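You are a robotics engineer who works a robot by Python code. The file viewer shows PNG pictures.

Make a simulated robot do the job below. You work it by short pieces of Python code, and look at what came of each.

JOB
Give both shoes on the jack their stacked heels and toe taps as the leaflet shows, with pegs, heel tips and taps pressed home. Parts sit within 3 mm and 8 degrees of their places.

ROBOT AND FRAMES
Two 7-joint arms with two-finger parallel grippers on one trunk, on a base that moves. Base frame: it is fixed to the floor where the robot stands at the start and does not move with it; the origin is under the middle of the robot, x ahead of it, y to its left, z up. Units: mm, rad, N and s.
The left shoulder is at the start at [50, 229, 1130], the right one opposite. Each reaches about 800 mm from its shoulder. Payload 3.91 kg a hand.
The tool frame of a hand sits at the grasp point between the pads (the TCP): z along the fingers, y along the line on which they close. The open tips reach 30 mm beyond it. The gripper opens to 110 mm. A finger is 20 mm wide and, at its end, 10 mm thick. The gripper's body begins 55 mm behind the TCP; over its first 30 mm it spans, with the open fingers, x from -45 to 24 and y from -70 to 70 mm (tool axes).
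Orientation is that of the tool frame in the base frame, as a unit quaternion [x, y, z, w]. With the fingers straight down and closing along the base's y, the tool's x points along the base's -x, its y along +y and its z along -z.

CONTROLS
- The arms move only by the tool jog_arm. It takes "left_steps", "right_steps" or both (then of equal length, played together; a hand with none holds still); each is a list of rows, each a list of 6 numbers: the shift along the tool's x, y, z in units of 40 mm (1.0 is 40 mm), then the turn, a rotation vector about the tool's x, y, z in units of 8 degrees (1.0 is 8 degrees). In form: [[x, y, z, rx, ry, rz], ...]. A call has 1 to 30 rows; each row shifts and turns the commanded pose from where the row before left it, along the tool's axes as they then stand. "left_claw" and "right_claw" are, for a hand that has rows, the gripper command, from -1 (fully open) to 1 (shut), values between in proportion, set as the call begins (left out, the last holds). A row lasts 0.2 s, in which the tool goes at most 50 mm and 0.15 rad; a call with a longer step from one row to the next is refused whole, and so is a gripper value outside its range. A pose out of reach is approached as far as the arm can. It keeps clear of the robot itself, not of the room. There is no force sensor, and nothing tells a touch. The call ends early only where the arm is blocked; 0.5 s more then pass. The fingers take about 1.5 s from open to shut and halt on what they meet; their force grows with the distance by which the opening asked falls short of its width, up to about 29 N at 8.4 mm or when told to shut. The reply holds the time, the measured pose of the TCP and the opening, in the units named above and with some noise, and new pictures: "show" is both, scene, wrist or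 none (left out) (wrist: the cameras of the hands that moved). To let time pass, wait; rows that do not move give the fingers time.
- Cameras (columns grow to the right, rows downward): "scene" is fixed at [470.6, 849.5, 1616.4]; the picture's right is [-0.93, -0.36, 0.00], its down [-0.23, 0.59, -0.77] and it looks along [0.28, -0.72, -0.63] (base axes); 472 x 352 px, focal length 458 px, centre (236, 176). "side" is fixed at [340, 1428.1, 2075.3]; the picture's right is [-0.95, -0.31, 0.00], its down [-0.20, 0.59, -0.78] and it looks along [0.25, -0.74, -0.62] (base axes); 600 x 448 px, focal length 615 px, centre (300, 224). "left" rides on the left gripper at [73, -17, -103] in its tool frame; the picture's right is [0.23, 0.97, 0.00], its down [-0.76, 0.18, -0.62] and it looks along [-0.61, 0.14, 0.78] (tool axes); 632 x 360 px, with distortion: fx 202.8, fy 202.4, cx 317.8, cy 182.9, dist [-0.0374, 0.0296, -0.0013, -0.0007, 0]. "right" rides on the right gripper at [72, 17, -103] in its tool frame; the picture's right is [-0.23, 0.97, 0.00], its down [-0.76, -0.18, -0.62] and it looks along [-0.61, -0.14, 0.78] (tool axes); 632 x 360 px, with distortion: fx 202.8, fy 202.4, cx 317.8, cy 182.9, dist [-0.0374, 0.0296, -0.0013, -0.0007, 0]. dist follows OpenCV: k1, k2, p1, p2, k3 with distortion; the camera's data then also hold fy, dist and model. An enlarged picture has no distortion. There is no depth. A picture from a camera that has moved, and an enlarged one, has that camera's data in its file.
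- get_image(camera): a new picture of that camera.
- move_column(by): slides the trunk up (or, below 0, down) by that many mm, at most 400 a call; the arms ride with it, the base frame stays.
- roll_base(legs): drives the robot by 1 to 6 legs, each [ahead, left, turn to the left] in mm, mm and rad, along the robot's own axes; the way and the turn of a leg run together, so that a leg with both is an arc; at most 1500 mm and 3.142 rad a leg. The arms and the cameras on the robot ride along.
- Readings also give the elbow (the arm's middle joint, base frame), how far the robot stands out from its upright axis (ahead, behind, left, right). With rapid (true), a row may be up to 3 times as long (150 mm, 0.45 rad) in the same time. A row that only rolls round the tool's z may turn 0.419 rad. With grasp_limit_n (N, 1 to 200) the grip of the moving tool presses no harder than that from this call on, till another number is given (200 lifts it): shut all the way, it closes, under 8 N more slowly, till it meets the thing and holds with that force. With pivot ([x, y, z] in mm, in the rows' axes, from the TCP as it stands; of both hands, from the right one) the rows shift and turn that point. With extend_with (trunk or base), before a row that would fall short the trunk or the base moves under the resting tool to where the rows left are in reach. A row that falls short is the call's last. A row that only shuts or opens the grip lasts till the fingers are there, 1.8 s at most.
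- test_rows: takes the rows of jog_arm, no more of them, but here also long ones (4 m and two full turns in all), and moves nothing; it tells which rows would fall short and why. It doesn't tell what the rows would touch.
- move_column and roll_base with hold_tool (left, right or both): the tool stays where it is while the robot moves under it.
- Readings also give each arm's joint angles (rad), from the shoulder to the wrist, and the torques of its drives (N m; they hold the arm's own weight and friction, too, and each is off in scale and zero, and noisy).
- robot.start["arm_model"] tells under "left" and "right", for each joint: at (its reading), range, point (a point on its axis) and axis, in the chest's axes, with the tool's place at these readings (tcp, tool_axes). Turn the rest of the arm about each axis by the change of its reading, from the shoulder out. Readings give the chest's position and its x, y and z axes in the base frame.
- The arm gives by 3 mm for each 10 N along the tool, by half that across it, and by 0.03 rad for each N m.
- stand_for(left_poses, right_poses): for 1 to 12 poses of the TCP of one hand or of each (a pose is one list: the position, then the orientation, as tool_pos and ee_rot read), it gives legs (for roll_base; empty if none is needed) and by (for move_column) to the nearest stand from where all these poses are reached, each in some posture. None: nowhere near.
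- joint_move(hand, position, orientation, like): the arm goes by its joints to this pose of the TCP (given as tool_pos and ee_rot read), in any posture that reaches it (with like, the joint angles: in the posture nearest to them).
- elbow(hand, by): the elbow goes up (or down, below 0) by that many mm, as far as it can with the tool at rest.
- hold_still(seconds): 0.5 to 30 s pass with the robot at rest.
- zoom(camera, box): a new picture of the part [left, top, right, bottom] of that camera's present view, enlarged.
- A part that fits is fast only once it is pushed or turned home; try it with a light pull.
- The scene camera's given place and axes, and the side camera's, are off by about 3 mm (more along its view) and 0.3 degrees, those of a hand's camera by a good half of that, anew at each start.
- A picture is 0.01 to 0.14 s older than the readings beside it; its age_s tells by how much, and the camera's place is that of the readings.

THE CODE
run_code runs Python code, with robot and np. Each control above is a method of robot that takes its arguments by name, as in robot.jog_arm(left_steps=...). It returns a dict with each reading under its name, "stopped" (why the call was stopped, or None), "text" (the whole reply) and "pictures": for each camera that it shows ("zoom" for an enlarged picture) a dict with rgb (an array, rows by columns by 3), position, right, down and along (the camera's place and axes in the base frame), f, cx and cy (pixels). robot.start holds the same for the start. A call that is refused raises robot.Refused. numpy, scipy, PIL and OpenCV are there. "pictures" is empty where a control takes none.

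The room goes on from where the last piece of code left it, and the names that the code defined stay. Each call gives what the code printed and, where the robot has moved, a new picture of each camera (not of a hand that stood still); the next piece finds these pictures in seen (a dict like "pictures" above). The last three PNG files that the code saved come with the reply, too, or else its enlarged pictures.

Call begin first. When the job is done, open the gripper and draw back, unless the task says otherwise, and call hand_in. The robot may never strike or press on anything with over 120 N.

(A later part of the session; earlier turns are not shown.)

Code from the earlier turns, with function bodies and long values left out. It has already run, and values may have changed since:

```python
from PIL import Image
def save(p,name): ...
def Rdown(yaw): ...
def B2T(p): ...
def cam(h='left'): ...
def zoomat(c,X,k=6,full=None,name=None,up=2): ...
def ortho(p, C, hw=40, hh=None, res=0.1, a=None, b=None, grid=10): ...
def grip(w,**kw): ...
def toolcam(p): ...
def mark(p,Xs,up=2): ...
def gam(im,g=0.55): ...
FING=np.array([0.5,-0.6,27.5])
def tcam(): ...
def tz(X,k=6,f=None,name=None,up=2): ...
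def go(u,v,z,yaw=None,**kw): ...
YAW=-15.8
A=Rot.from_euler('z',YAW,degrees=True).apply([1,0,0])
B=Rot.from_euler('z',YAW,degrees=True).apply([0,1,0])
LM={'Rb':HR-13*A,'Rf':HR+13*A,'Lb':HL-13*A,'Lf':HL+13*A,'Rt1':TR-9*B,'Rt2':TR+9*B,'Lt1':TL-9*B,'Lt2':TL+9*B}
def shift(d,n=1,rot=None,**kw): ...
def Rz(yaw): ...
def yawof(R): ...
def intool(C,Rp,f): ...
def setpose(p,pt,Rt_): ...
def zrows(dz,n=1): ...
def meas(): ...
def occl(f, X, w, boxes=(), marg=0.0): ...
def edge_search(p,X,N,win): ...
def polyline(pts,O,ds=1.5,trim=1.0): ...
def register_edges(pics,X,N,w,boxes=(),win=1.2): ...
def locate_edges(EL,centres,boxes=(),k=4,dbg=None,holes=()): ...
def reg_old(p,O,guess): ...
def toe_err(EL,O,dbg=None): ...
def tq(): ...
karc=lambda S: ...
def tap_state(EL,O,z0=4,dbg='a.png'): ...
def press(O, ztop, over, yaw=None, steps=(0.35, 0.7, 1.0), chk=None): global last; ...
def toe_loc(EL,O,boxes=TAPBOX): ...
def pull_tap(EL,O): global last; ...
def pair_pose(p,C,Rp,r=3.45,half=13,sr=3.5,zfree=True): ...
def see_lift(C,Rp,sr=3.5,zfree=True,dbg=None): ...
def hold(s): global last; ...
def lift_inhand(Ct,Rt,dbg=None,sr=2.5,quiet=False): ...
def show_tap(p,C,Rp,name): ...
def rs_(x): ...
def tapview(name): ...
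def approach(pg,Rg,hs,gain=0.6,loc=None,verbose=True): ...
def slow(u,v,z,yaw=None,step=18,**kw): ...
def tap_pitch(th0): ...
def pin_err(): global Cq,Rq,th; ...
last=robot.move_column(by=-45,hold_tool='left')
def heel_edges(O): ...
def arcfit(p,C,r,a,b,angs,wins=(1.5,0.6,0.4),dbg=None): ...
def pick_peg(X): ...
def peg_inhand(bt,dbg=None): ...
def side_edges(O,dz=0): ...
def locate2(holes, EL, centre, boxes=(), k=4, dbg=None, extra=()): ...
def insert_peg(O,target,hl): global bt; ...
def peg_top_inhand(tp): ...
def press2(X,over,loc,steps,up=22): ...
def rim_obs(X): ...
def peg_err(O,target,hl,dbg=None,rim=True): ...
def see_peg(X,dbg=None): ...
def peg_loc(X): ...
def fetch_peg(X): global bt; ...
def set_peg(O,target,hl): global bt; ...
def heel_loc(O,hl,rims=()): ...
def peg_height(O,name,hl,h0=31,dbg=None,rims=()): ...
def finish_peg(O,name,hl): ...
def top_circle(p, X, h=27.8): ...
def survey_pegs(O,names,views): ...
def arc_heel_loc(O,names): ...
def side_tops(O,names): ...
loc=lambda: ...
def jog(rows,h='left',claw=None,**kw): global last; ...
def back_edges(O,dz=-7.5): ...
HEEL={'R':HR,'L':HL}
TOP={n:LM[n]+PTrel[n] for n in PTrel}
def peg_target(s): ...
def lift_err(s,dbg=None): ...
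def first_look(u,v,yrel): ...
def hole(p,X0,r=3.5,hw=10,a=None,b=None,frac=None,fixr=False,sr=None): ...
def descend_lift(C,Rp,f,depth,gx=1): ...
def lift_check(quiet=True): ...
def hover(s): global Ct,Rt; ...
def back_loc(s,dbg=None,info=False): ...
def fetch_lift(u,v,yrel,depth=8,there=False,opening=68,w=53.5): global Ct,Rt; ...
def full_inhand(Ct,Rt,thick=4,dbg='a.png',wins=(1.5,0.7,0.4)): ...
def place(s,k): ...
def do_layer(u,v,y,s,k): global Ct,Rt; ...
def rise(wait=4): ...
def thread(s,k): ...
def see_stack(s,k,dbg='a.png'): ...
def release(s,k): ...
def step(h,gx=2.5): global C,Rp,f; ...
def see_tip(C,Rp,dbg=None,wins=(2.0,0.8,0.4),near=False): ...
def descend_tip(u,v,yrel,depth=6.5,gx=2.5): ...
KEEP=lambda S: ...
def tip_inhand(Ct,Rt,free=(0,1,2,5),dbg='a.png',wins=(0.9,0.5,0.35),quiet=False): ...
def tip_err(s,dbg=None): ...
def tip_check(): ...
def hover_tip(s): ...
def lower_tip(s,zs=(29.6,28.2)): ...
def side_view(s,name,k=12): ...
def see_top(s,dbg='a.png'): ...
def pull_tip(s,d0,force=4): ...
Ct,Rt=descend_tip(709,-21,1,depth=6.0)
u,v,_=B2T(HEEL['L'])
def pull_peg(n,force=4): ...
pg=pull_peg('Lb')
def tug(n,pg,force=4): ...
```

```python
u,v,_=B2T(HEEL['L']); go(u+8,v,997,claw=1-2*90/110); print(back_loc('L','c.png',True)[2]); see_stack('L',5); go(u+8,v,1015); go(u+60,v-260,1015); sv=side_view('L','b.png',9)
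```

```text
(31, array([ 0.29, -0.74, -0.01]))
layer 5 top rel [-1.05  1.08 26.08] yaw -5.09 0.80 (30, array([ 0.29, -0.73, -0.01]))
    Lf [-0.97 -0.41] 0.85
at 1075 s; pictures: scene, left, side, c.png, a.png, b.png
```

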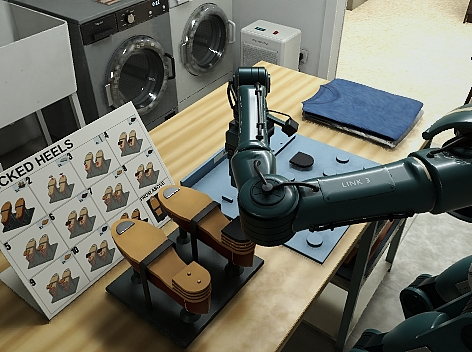

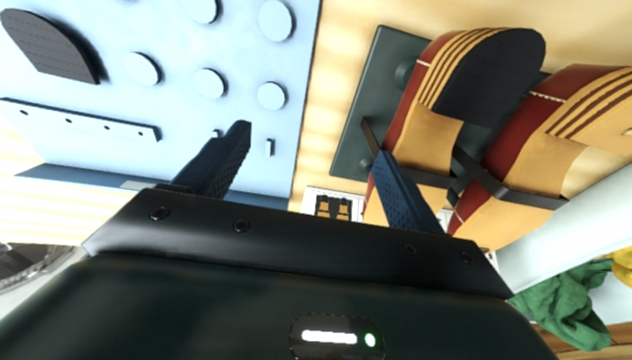

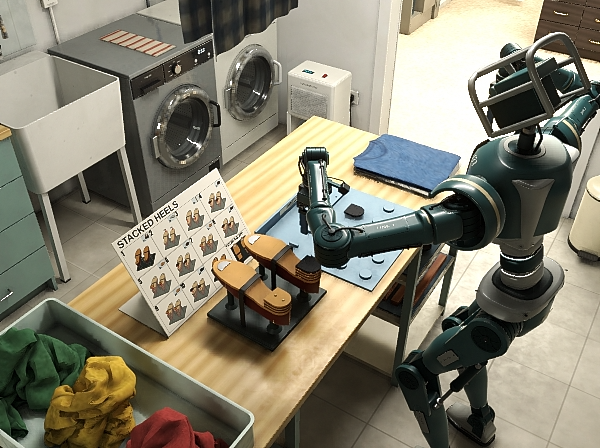

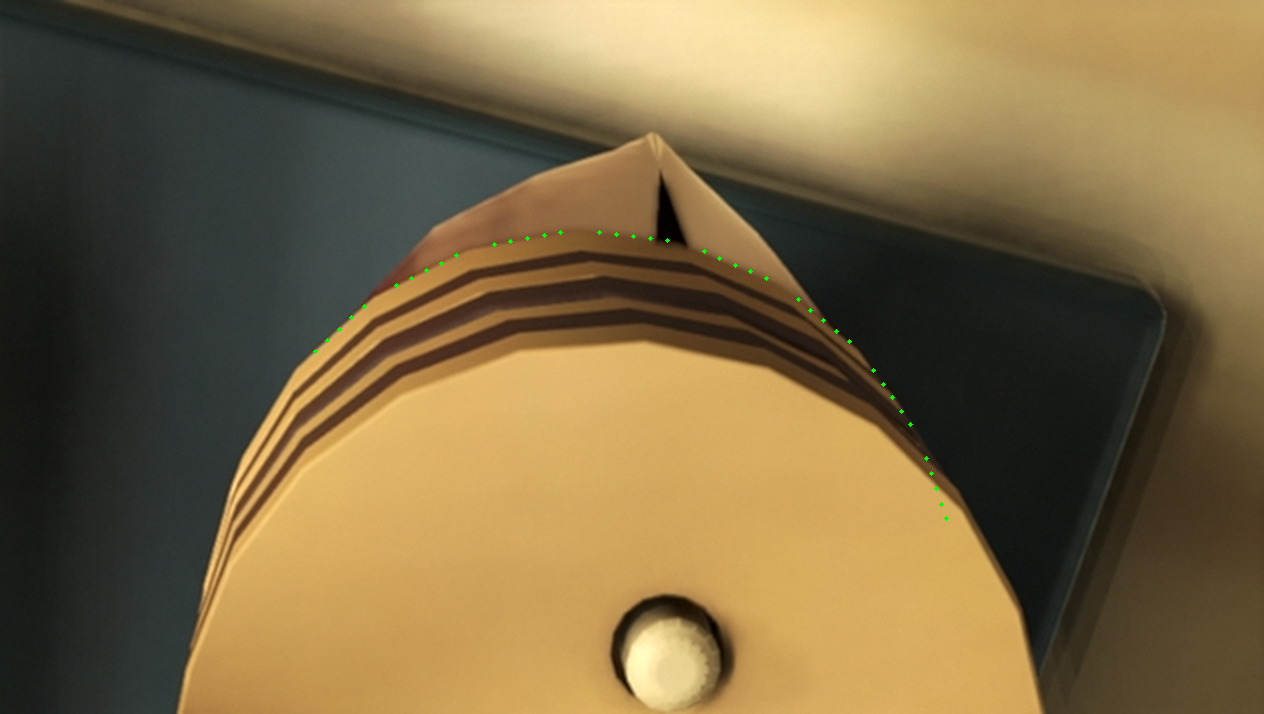

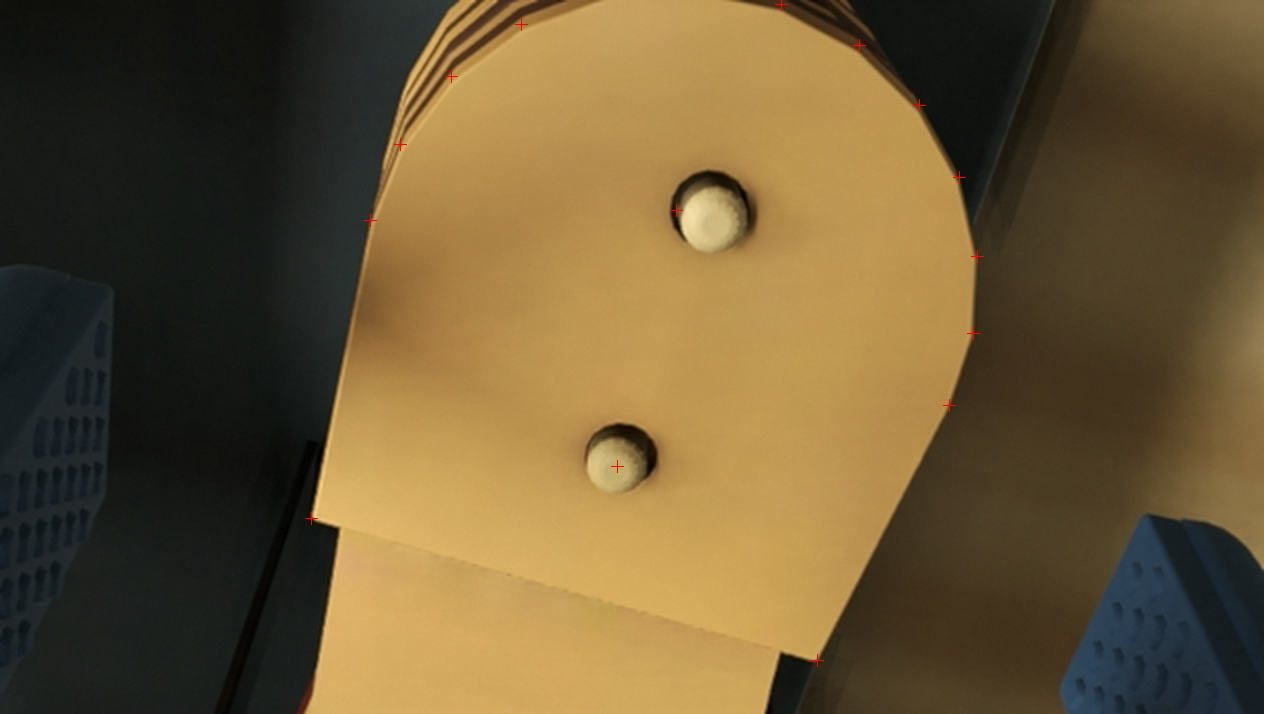

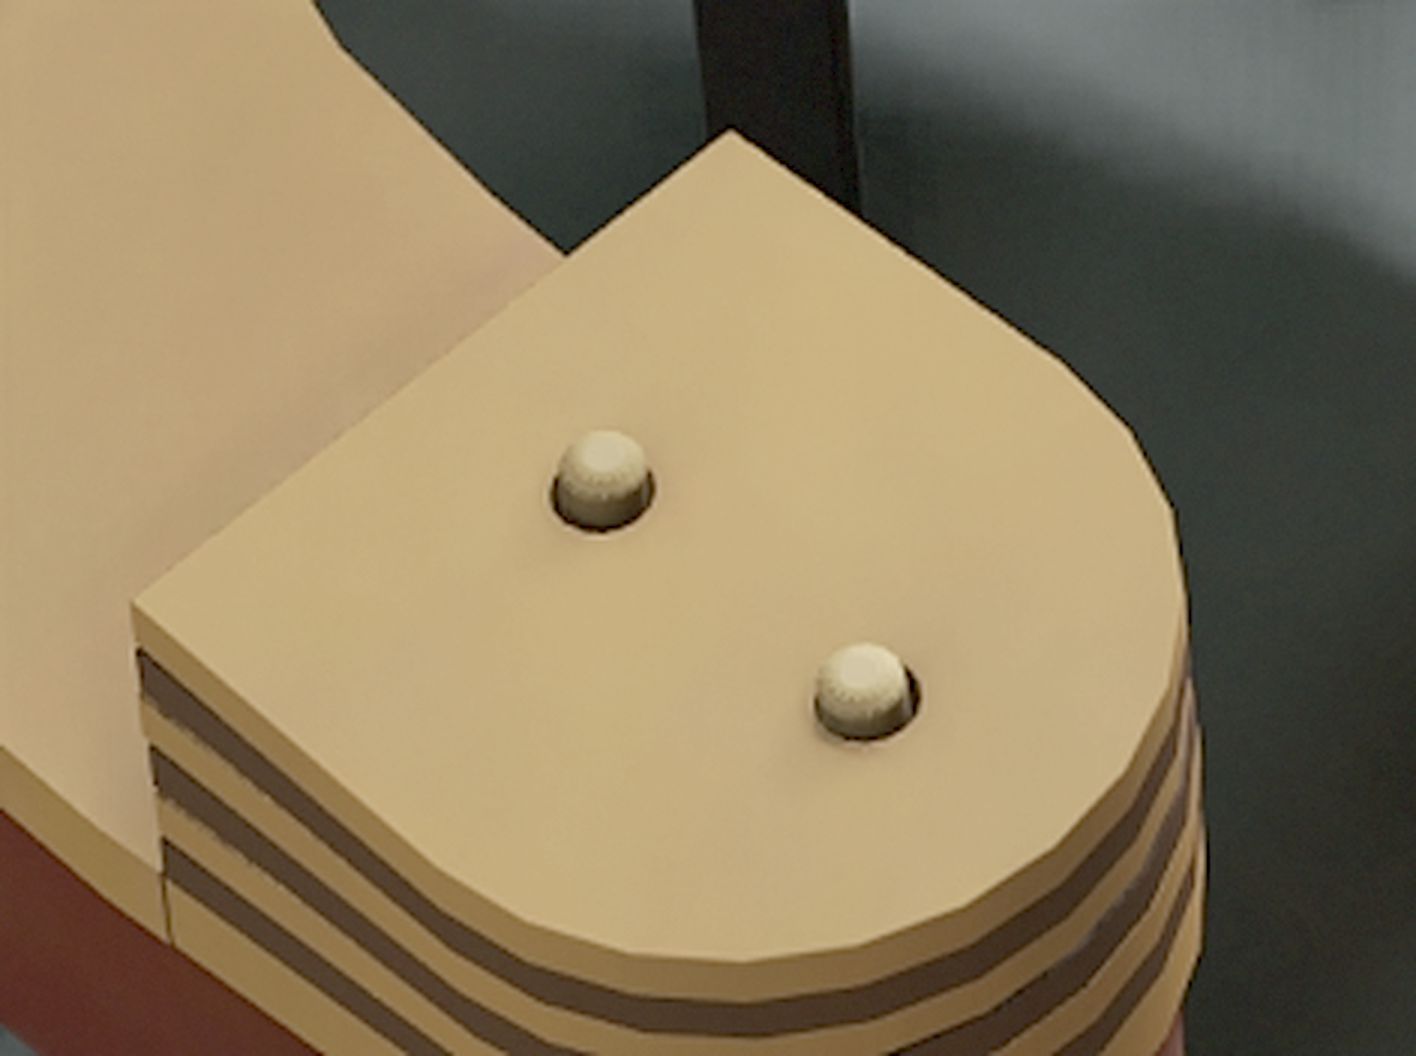

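```python
def upd_pegs(s,guess=None):
    O=HEEL[s]; p,R,info=back_loc(s,None,True); pic6=setpose(tz(O+[0,0,26],6),p,R); out=[]
    for n in (s+'b',s+'f'):
        best=None
        for da in (-1.5,0,1.5):
            for db in (-2.4,-1.2,0,1.2,2.4):
                X=LM[n]+da*A+db*B; X[2]=TOP[n][2]
                t=arcfit(pic6,X,3.0,A,B,np.arange(-80,81,5),wins=(0.9,0.4,0.3))
                if t and (best is None or t[1]>best[1]): best=t
        TOP[n]=best[0]; dd=best[0]-LM[n]; print('   ',n,np.array([dd@A,dd@B]),'%.2f'%best[1],end='')
    print(info); return mark(pic6,[TOP[s+'b'],TOP[s+'f']])
print({n:np.round([(LM[n]-HEEL[n[0]])@A,(LM[n]-HEEL[n[0]])@B],2) for n in LM})
u,v,_=B2T(HEEL['L']); go(u+8,v,1015,claw=1-2*60/110); go(u+8,v,997); save(upd_pegs('L'),'b.png')
grip(20); R=Rdown(YAW); X=LM['Lb']-0.3*A; X[2]=HEEL['L'][2]+27.6; pg=X-R.apply(FING+[0,-0.1,0]); loc=lambda:back_loc('L')
go(*B2T(pg)[:2],992); approach(pg,R,[9,4.5,4.5],loc=loc); p,_=loc(); t0=tq(); shift([0,0,-0.8*(p-pg)[2]],n=3); p,_=loc(); print('down',B2T(p-pg),(tq()-t0)[[0,2]]); tz(TOP['Lb'],6,None,'a.png');
```

```text
{'Rb': array([-13.,   0.]), 'Rf': array([13., -0.]), 'Lb': array([-13.,  -0.]), 'Lf': array([13.,  0.]), 'Rt1': array([191.23,  -3.25]), 'Rt2': array([191.23,  14.75]), 'Lt1': array([190.92, -13.35]), 'Lt2': array([190.92,   4.65])}
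    Lb [-2.21  1.85] 0.70    Lf [-1.7 -0.8] 0.85(26, array([-0.25, -0.37, -0.03]))
h 9 [1.69 0.12 7.02] [4.27 7.07]
h 4.5 [0.67 0.36 4.11] [4.1  6.97]
h 4.5 [ 0.25 -0.36  5.92] [4.96 7.3 ]
down [-0.01 -0.4   0.35] [-0.71 -0.16]
at 1083 s; pictures: scene, left, side, b.png, a.png
```

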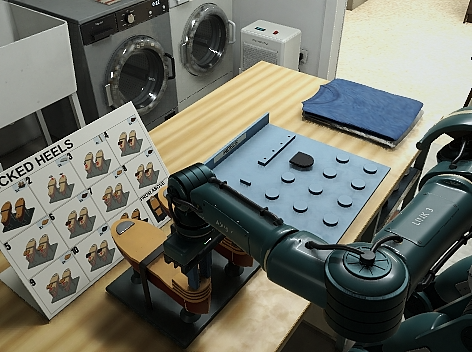

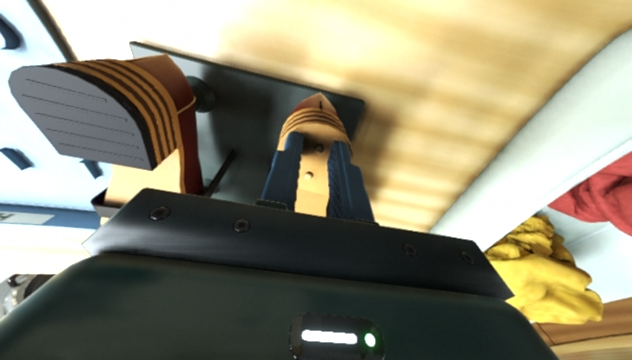

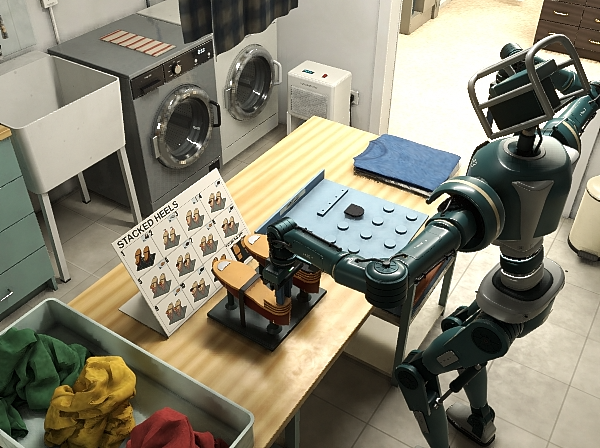

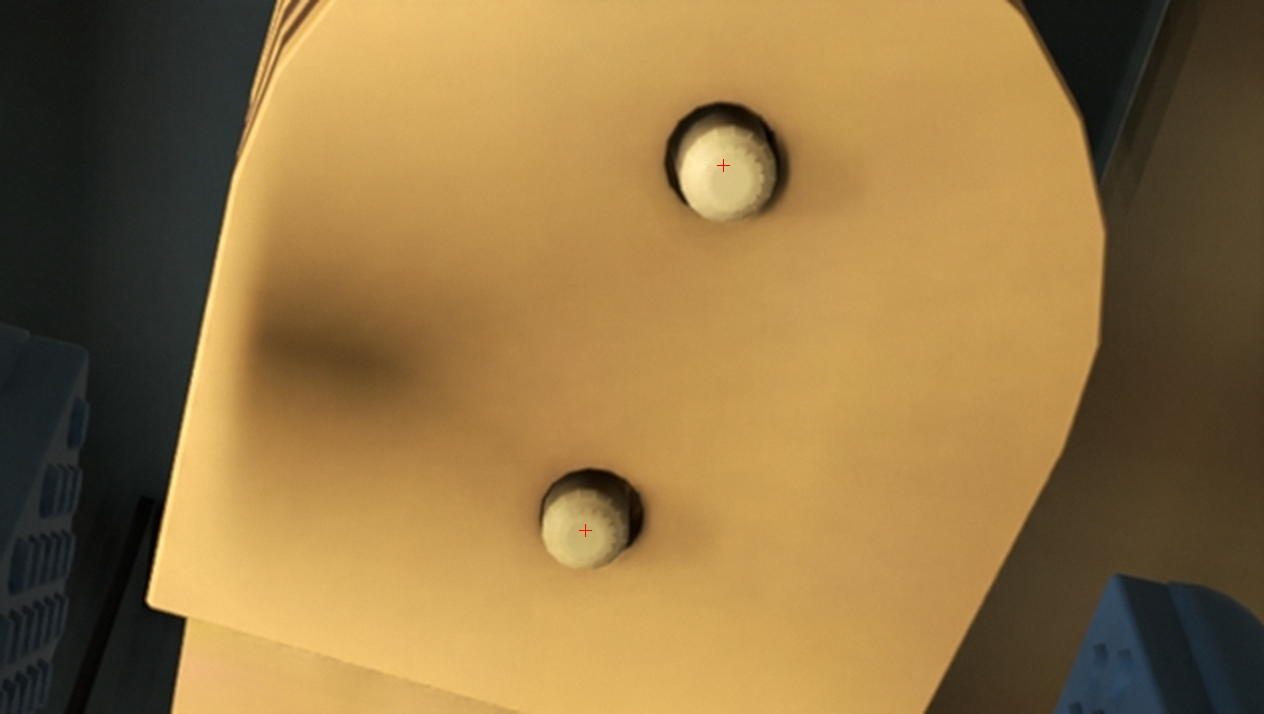

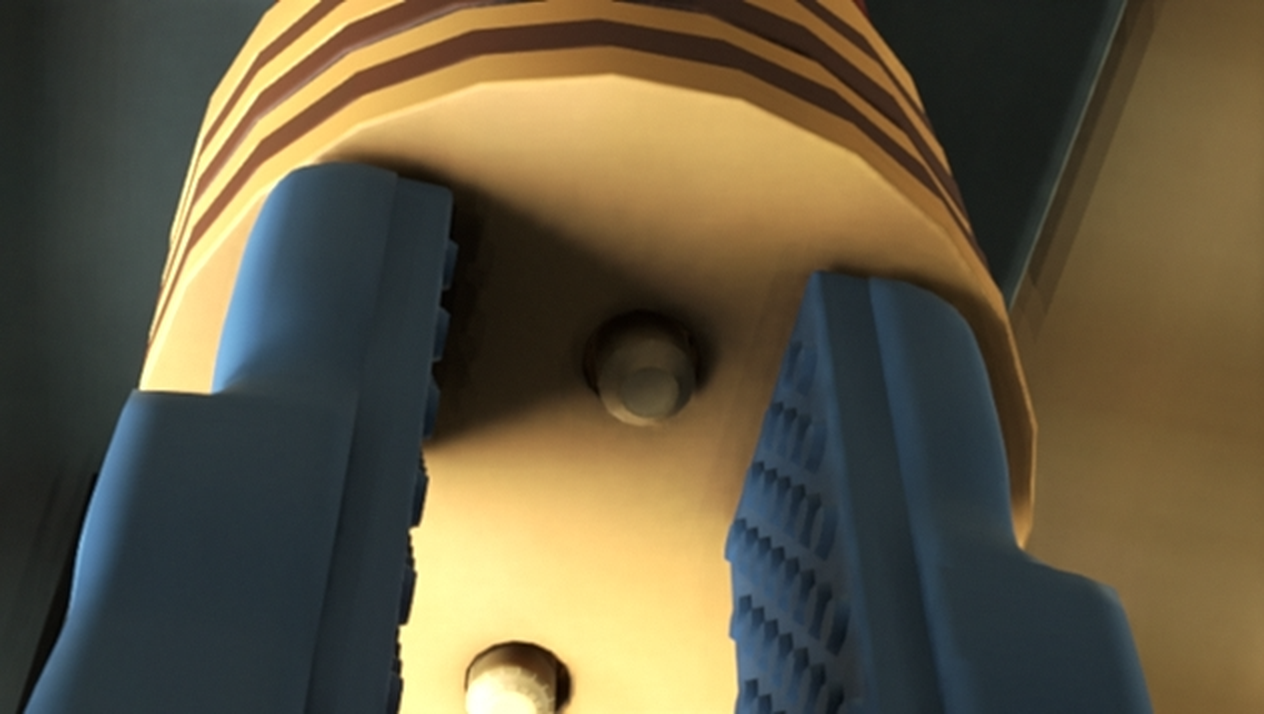

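```python
t1=tq(); grip(12); grip(5.3,grasp_limit_n=200); hold(0.5); p,_=loc(); print(B2T(p-pg),last['left_grip_width'],(tq()-t1)[[0,1,2]]); tz(TOP['Lb'],6,None,'a.png');
```

```text
[ 0.15 -0.56  0.25] 6.3 [0.33 0.52 0.02]
at 1085 s; pictures: scene, left, side, a.png
```

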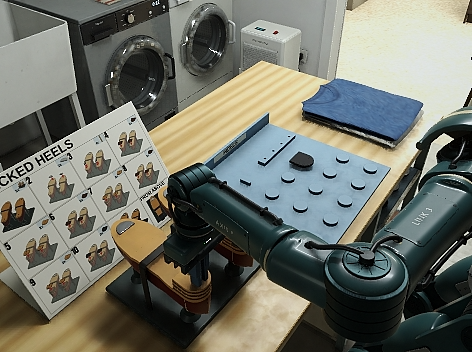

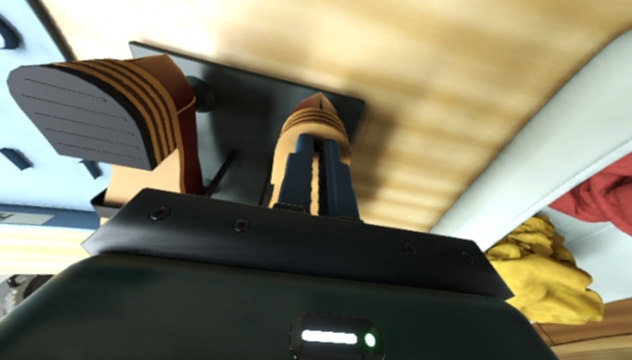

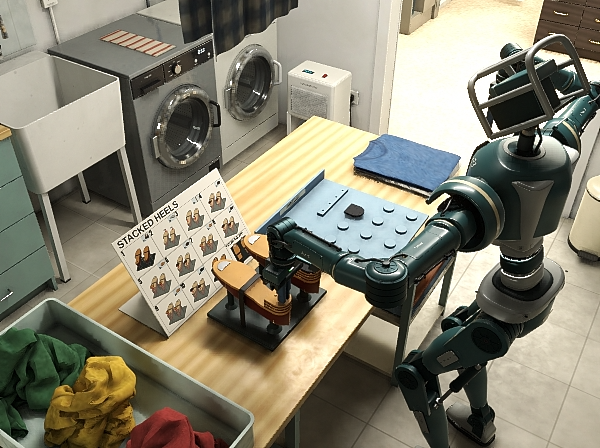

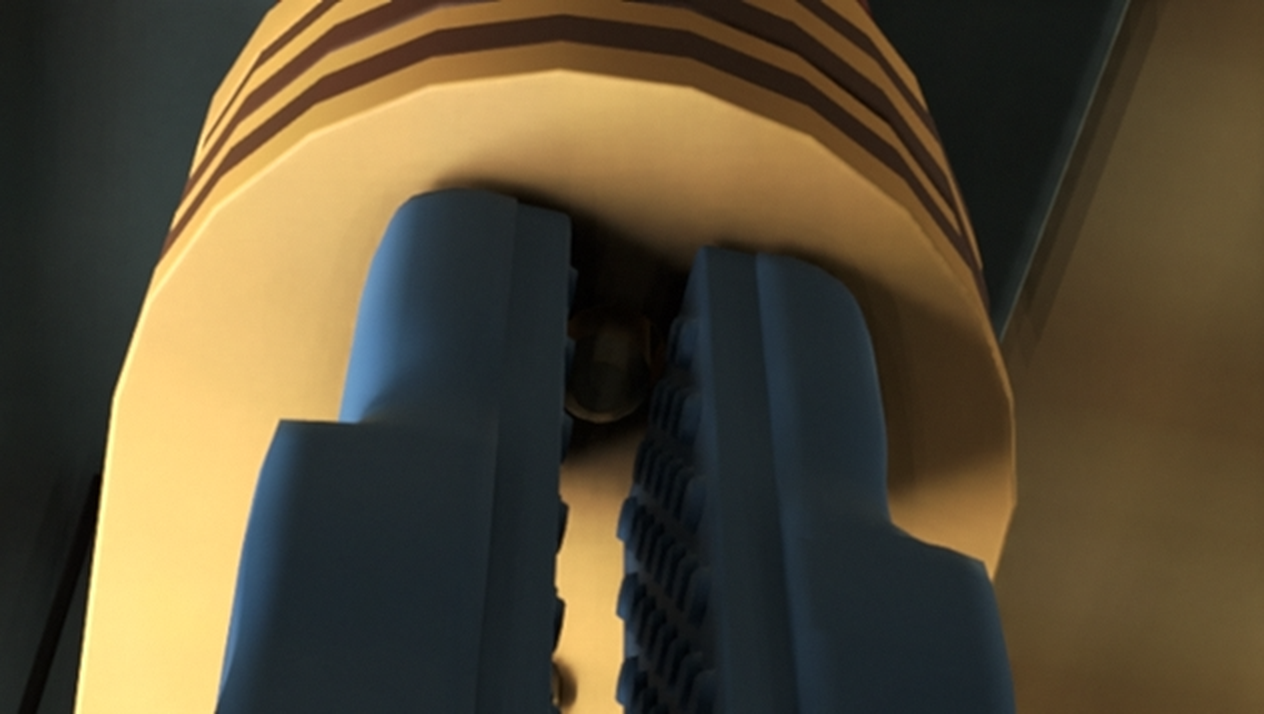

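```python
t0=tq(); ims=[]; Xt=intool(TOP['Lb'],Rz(0),tcam())[0]
def snapt():
    f=toolcam(cam()); p=zoomat('left',Xt,8,f); ims.append(gam(np.array(Image.fromarray(p['rgb'][60:330,180:420]).resize((480,540),Image.LANCZOS)),0.5))
snapt()
for i in range(3):
    shift([0,0,1.5],n=2); p,_=loc(); snapt(); print(B2T(p-pg),last['left_grip_width'],(tq()-t0)[[0,1,2]])
    if (p-pg)[2]>3: break
save(np.hstack(ims),'a.png')
```

```text
[ 0.22 -0.57  2.05] 6.3 [0.3  0.29 0.13]
[ 0.3  -0.6   2.81] 6.3 [0.28 0.34 0.1 ]
[ 0.12 -0.73  5.31] 6.3 [ 0.08  0.22 -0.05]
at 1086 s; pictures: scene, left, side, a.png
```

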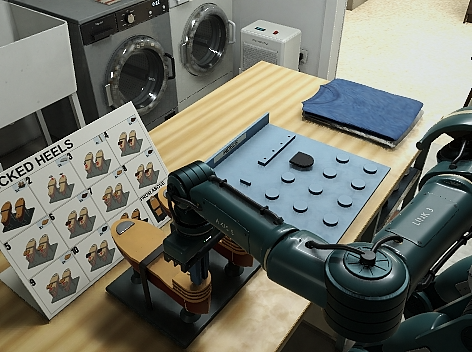

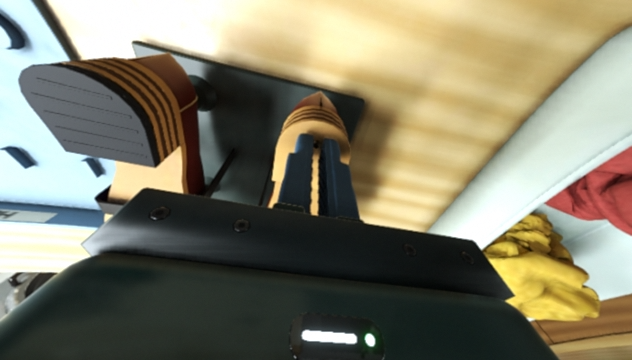

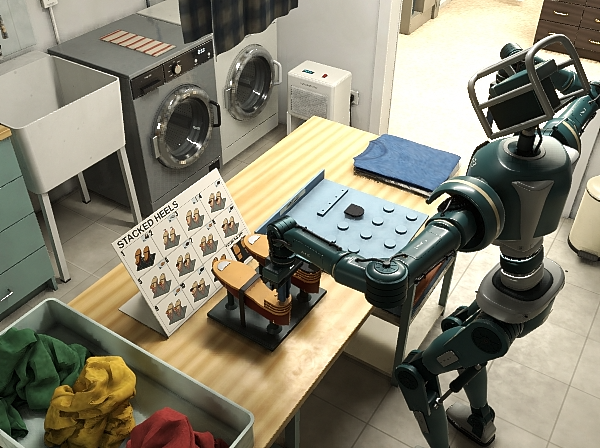

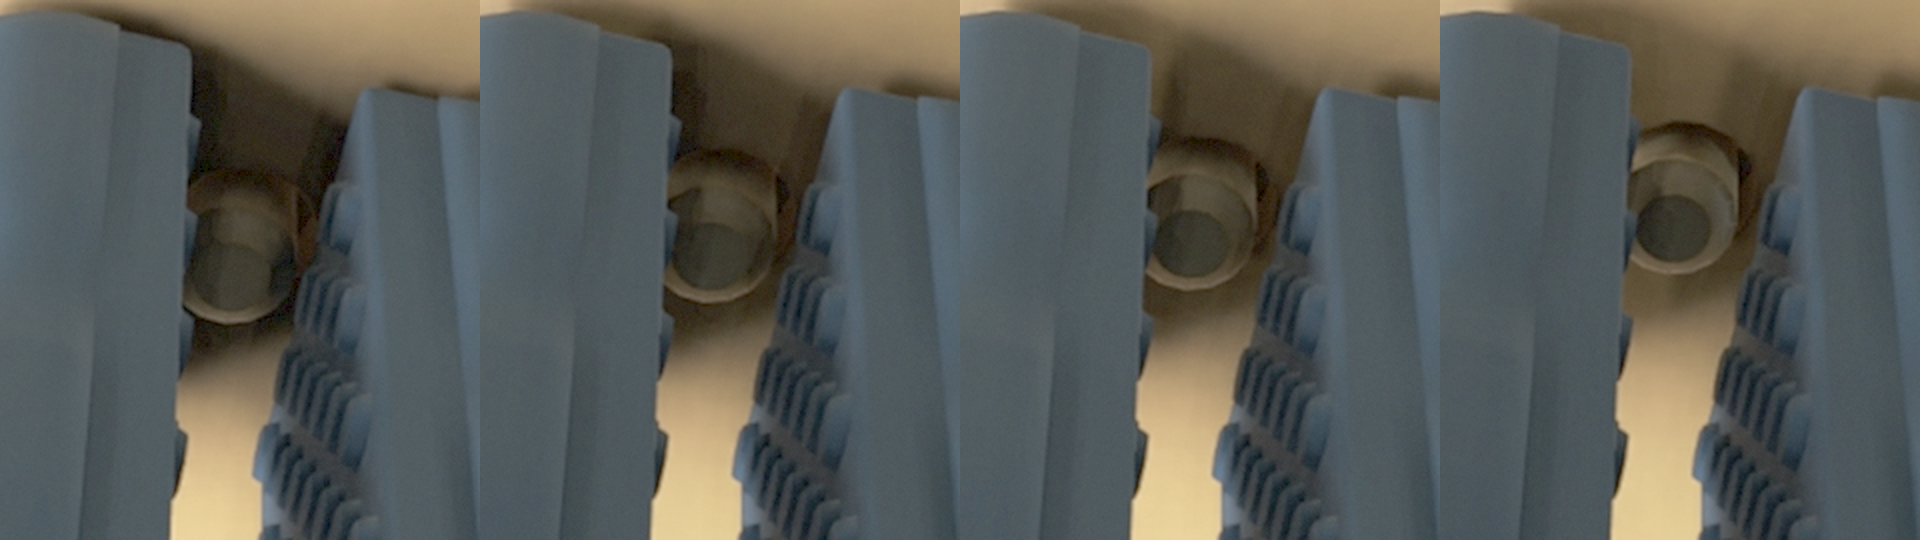

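```python
def peg_test(n,w=3.0,dB=0.0,dA=-0.3):
    s=n[0]; loc=lambda:back_loc(s); R=Rdown(YAW); X=LM[n]+dA*A+dB*B; X[2]=HEEL[s][2]+27.2; pg=X-R.apply(FING+[0,-0.1,0]); ims=[]
    grip(14); approach(pg,R,[5.5,5.5],loc=loc); p,_=loc(); t0=tq(); shift([0,0,-0.85*(p-pg)[2]],n=3); p,_=loc(); print('down',B2T(p-pg),(tq()-t0)[[0,2]])
    if (p-pg)[2]>0.5: shift([0,0,-0.8*(p-pg)[2]],n=2); p,_=loc(); print('down',B2T(p-pg),(tq()-t0)[[0,2]])
    grip(w); hold(0.5); t0=tq(); print('w',last['left_grip_width']); Xt=intool(TOP[n],Rz(0),tcam())[0]
    def snapt():
        f=toolcam(cam()); p=zoomat('left',Xt,8,f); ims.append(gam(np.array(Image.fromarray(p['rgb'][60:330,180:420]).resize((400,450),Image.LANCZOS)),0.5))
    snapt()
    for i in range(4):
        shift([0,0,1.3],n=2); p,_=loc(); snapt(); print(B2T(p-pg),last['left_grip_width'],(tq()-t0)[[0,1,2]])
        if (p-pg)[2]>3.6: break
    save(np.hstack(ims),'a.png')
peg_test('Lb')
```

```text
h 5.5 [ 0.11 -0.67  5.71] [4.52 7.14]
h 5.5 [-0.25 -1.01  4.64] [4.44 7.24]
down [-0.11  0.08  0.87] [-0.26 -0.16]
down [-0.43  0.07  0.96] [ 0.2  -0.05]
w 5.0
[-0.05  0.74  2.58] 2.4 [-0.32 -0.57 -0.53]
[-0.11  0.74  2.58] 2.4 [0.2  0.19 0.  ]
[-0.34  0.61  4.33] 2.4 [0.41 0.56 0.13]
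at 1092 s; pictures: scene, left, side, a.png
```

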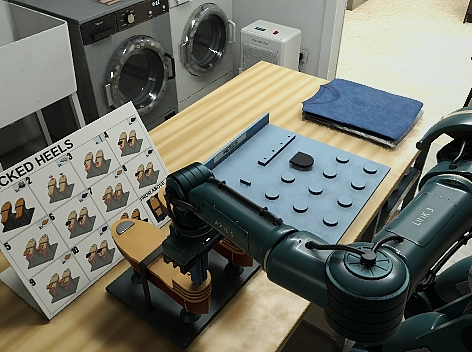

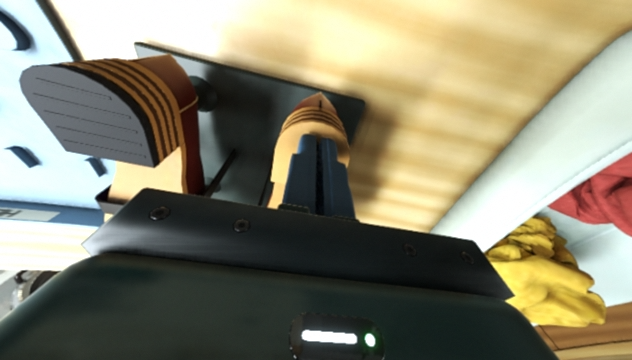

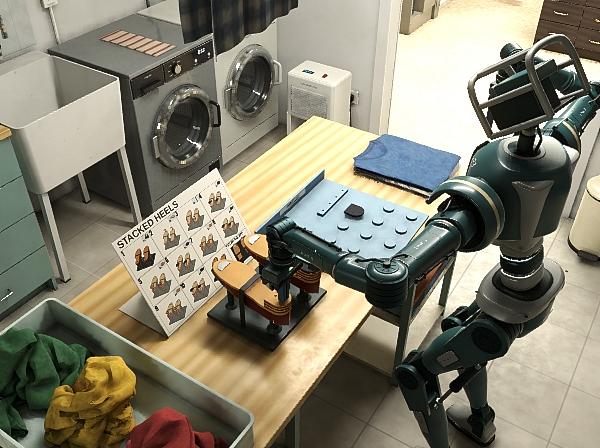

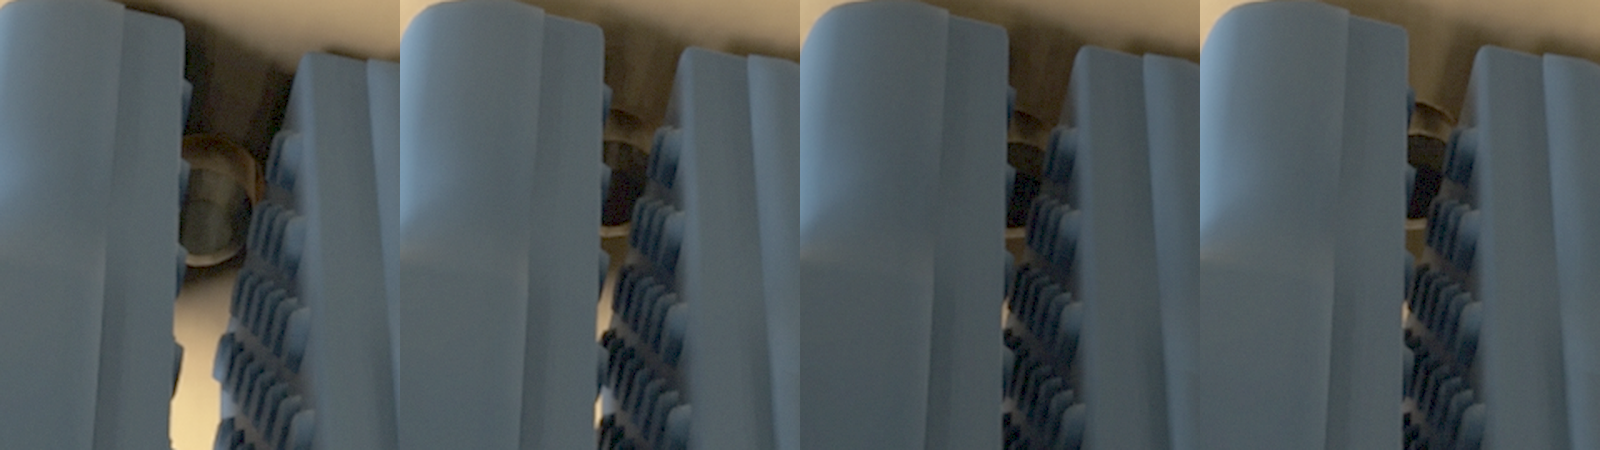

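```python
shift([0,0,10],n=2); u,v,_=B2T(HEEL['L']); go(u+8,v,997,claw=1-2*90/110); save(upd_pegs('L'),'b.png'); see_stack('L',5)
import linecache
keys=sorted([k for k in linecache.cache if k.startswith('code') and k[4:].isdigit()],key=lambda k:int(k[4:]))
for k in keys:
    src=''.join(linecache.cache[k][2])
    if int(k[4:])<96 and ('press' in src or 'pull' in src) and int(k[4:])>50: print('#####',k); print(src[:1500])
```

```text
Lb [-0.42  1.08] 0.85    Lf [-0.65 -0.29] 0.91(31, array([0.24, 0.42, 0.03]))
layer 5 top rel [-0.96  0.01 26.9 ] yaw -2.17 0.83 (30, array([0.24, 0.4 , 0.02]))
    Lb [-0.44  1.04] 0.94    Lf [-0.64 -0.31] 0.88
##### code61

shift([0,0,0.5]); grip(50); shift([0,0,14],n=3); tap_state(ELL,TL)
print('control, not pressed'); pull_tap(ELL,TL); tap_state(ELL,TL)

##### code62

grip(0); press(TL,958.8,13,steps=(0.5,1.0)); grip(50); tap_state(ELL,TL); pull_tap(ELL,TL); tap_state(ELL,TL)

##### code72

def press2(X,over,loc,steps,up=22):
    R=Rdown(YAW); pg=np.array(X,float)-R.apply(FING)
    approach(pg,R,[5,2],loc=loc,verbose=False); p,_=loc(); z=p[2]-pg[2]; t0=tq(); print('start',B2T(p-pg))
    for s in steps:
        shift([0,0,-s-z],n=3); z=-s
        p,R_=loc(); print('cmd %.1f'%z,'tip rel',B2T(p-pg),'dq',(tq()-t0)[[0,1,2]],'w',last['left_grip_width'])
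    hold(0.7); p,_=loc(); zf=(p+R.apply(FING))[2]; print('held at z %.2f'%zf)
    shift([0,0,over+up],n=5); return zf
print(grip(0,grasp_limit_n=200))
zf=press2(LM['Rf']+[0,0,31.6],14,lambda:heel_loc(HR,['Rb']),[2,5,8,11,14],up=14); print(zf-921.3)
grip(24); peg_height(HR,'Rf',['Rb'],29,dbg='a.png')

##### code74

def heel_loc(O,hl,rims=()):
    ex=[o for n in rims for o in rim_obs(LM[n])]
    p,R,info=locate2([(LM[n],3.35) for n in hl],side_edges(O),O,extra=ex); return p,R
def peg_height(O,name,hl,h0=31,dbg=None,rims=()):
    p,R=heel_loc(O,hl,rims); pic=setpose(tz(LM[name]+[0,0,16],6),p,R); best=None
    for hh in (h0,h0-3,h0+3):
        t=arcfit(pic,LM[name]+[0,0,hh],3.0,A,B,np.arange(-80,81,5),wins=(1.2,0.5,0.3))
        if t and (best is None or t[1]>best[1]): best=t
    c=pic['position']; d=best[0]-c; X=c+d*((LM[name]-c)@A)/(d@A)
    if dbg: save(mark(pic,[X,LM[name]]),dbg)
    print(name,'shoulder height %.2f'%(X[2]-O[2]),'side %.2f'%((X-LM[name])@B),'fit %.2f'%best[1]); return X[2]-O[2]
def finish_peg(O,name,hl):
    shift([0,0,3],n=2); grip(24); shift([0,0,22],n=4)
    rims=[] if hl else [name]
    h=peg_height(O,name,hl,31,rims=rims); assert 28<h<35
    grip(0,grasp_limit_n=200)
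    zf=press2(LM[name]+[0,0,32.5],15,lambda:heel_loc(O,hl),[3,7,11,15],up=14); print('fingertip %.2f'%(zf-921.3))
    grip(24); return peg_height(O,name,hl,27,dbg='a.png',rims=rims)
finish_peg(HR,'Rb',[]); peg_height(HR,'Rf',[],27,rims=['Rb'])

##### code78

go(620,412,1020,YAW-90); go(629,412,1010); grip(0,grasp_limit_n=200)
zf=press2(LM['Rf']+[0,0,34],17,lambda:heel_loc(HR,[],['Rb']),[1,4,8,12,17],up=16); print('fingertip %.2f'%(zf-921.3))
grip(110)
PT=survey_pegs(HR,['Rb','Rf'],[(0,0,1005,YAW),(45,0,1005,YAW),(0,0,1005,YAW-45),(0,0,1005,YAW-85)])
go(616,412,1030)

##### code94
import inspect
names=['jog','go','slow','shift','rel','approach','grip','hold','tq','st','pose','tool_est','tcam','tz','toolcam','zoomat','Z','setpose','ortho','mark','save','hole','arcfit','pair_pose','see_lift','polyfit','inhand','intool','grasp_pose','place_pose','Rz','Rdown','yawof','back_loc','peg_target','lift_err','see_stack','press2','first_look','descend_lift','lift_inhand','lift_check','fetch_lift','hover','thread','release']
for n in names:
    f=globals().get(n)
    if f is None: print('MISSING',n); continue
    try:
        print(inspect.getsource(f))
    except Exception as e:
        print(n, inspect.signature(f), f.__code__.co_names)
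at 1094 s; pictures: scene, left, side, b.png, a.png
```

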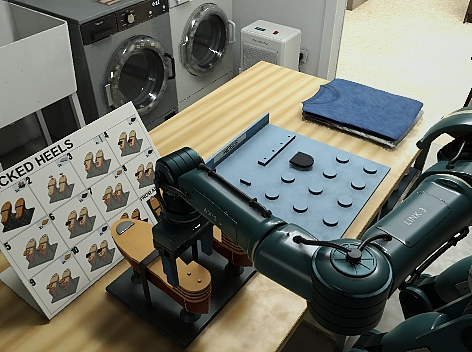

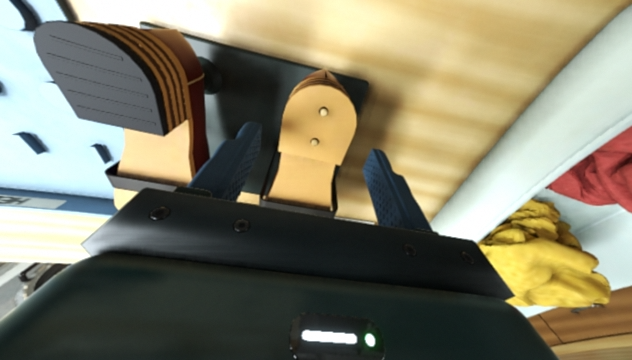

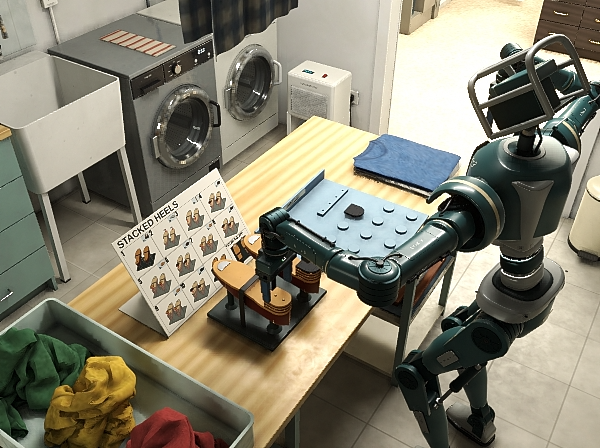

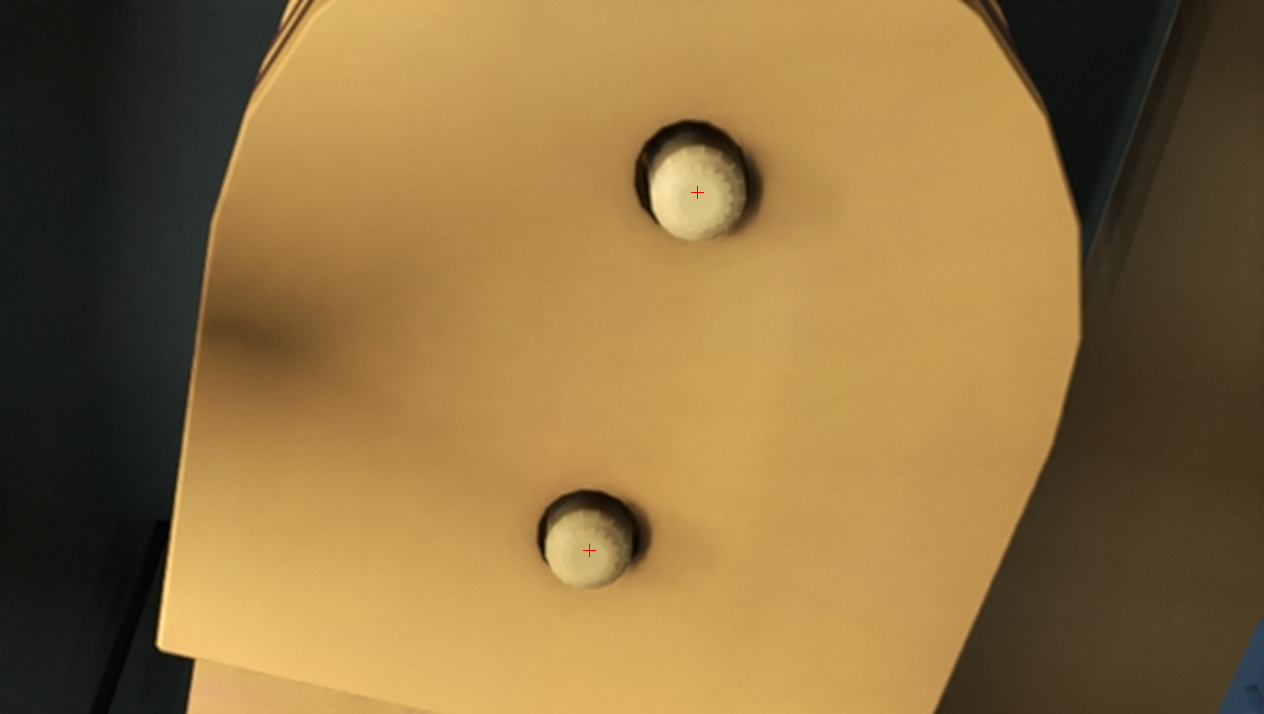

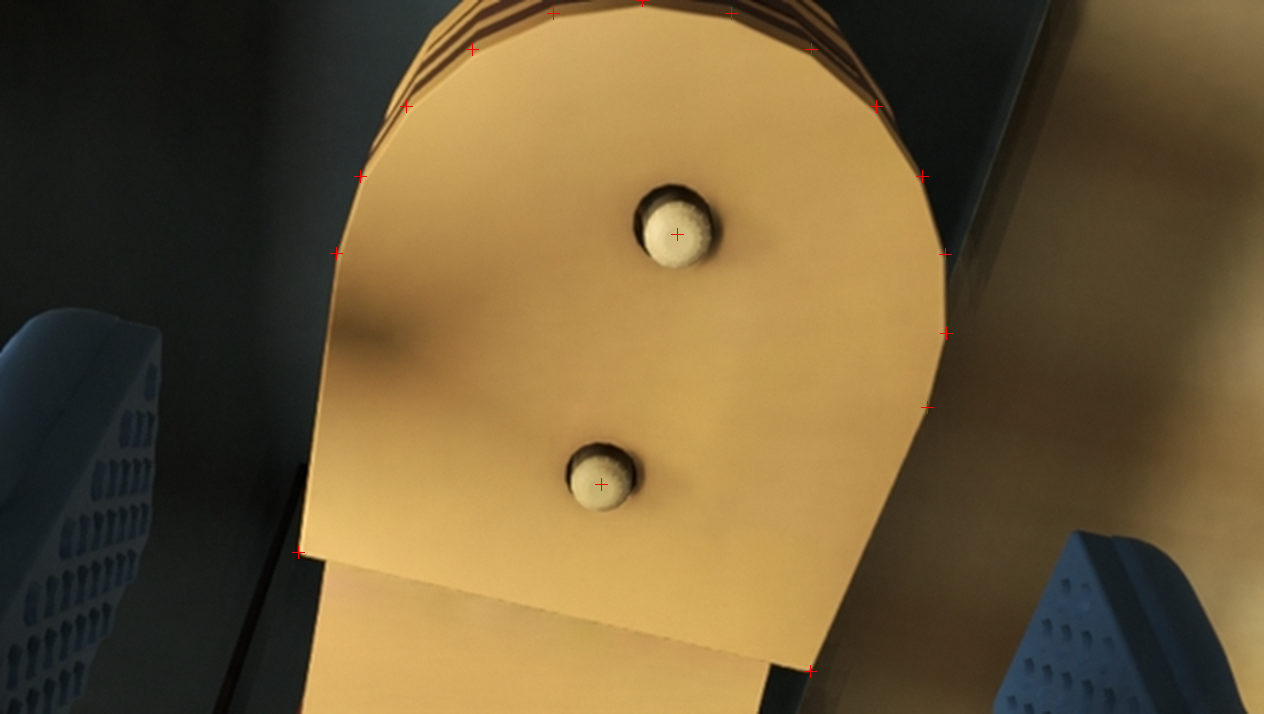

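```python
def peg_test2(n,dB=0.0,dA=-0.3,force=4):
    s=n[0]; loc=lambda:back_loc(s); R=Rdown(YAW); X=LM[n]+dA*A+dB*B; X[2]=HEEL[s][2]+27.0; pg=X-R.apply(FING+[0,-0.1,0]); ims=[]
    grip(13,grasp_limit_n=200); go(*B2T(pg)[:2],990); approach(pg,R,[6,6],loc=loc); p,_=loc(); t0=tq(); shift([0,0,-0.85*(p-pg)[2]],n=3)
    for i in range(5):
        p,_=loc(); dq=tq()-t0; print('down',B2T(p-pg),dq[[0,2]])
        if dq[2]<-0.7 or (p-pg)[2]<-1.3: break
        shift([0,0,-0.8],n=2)
    grip(0,grasp_limit_n=force); hold(0.8); print('w',last['left_grip_width'],(tq()-t0)[[0,2]]); Xt=intool(TOP[n],Rz(0),tcam())[0]
    def snapt():
        f=toolcam(cam()); p=zoomat('left',Xt,8,f); ims.append(gam(np.array(Image.fromarray(p['rgb'][60:330,230:390]).resize((240,405),Image.LANCZOS)),0.5))
    snapt()
    for i in range(9):
        shift([0,0,0.6],n=2); p,_=loc(); snapt(); print(B2T(p-pg),last['left_grip_width'],(tq()-t0)[[0,1,2]])
        if (p-pg)[2]>3.6 or last['left_grip_width']<4: break
    shift([0,0,6],n=2); print('free',last['left_grip_width'],(tq()-t0)[[0,1,2]])
    save(np.hstack(ims),'a.png')
peg_test2('Lf',dB=0.1)
```

```text
h 6 [ 0.17 -0.65  6.5 ] [5.03 6.92]
h 6 [ 0.18 -0.66  5.14] [5.2  7.15]
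down [ 0.05 -0.67  0.38] [-0.13 -0.15]
down [-0.23 -0.9   0.33] [0.2  0.08]
down [-0.11 -0.81 -0.2 ] [-0.04 -0.06]
down [-0.05 -0.86 -0.96] [-0.42 -0.19]
down [-0.94 -1.89 -1.15] [-1.49 -1.61]
w 5.0 [-1.06 -1.42]
[-0.08 -1.08 -0.88] 5.0 [-0.35 -0.42 -0.61]
[-0.05 -1.1  -0.85] 5.0 [ 0.5  -0.08  0.06]
[-0.06 -1.1  -0.81] 5.0 [0.23 0.4  0.  ]
[ 0.29 -0.71 -0.84] 4.9 [1.25 0.29 0.81]
[ 0.63 -0.5  -0.81] 4.9 [1.05 1.29 0.9 ]
[ 0.03 -1.    3.53] 0.0 [-0.78  0.13 -0.71]
free 0.0 [ 0.36 -0.21  0.23]
at 1107 s; pictures: scene, left, side, a.png
```

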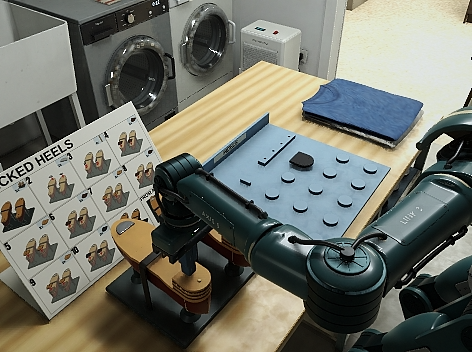

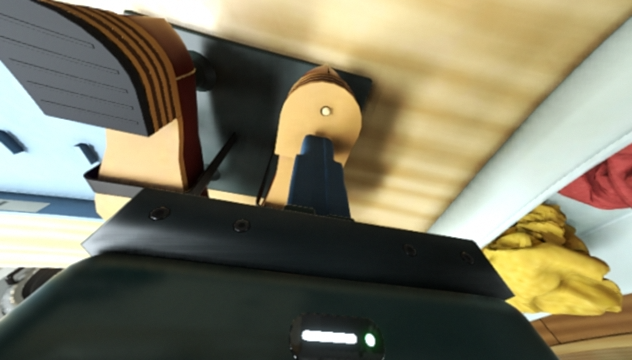

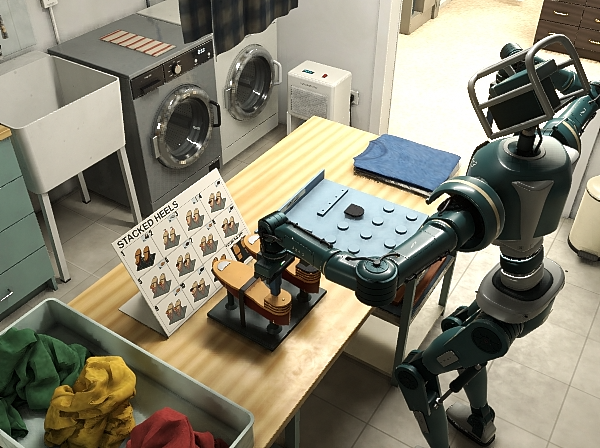

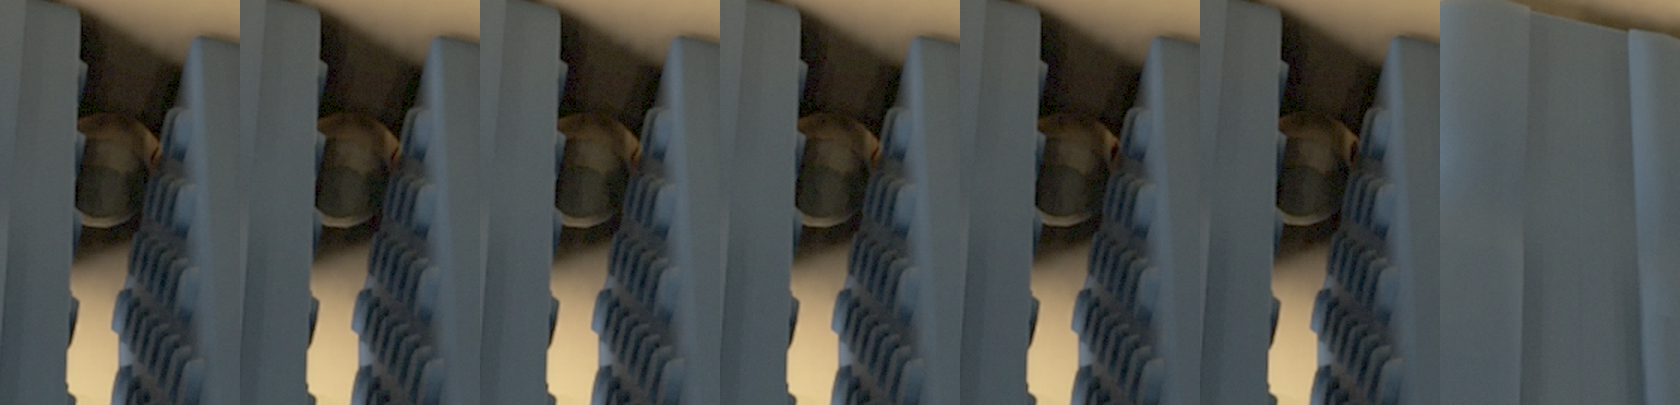

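```python
shift([0,0,10],n=2,grasp_limit_n=200); u,v,_=B2T(HEEL['L']); go(u+8,v,997,claw=1-2*90/110); hold(1.0); save(upd_pegs('L'),'b.png'); see_stack('L',5); M,Rm=peg_target('L'); print(B2T(M-HEEL['L']),yawof(Rm)-YAW)
```

```text
Lb [-1.69  0.26] 0.97    Lf [-1.65 -1.57] 0.82(30, array([-0.91, -0.27, -0.03]))
layer 5 top rel [-0.93 -0.9  26.04] yaw -2.07 0.95 (30, array([-0.9 , -0.31, -0.03]))
    Lb [-1.68  0.21] 1.00    Lf [-1.65 -1.61] 0.82
[-1.67 -0.67  0.  ] -3.9972369465876305
at 1110 s; pictures: scene, left, side, b.png, a.png
```

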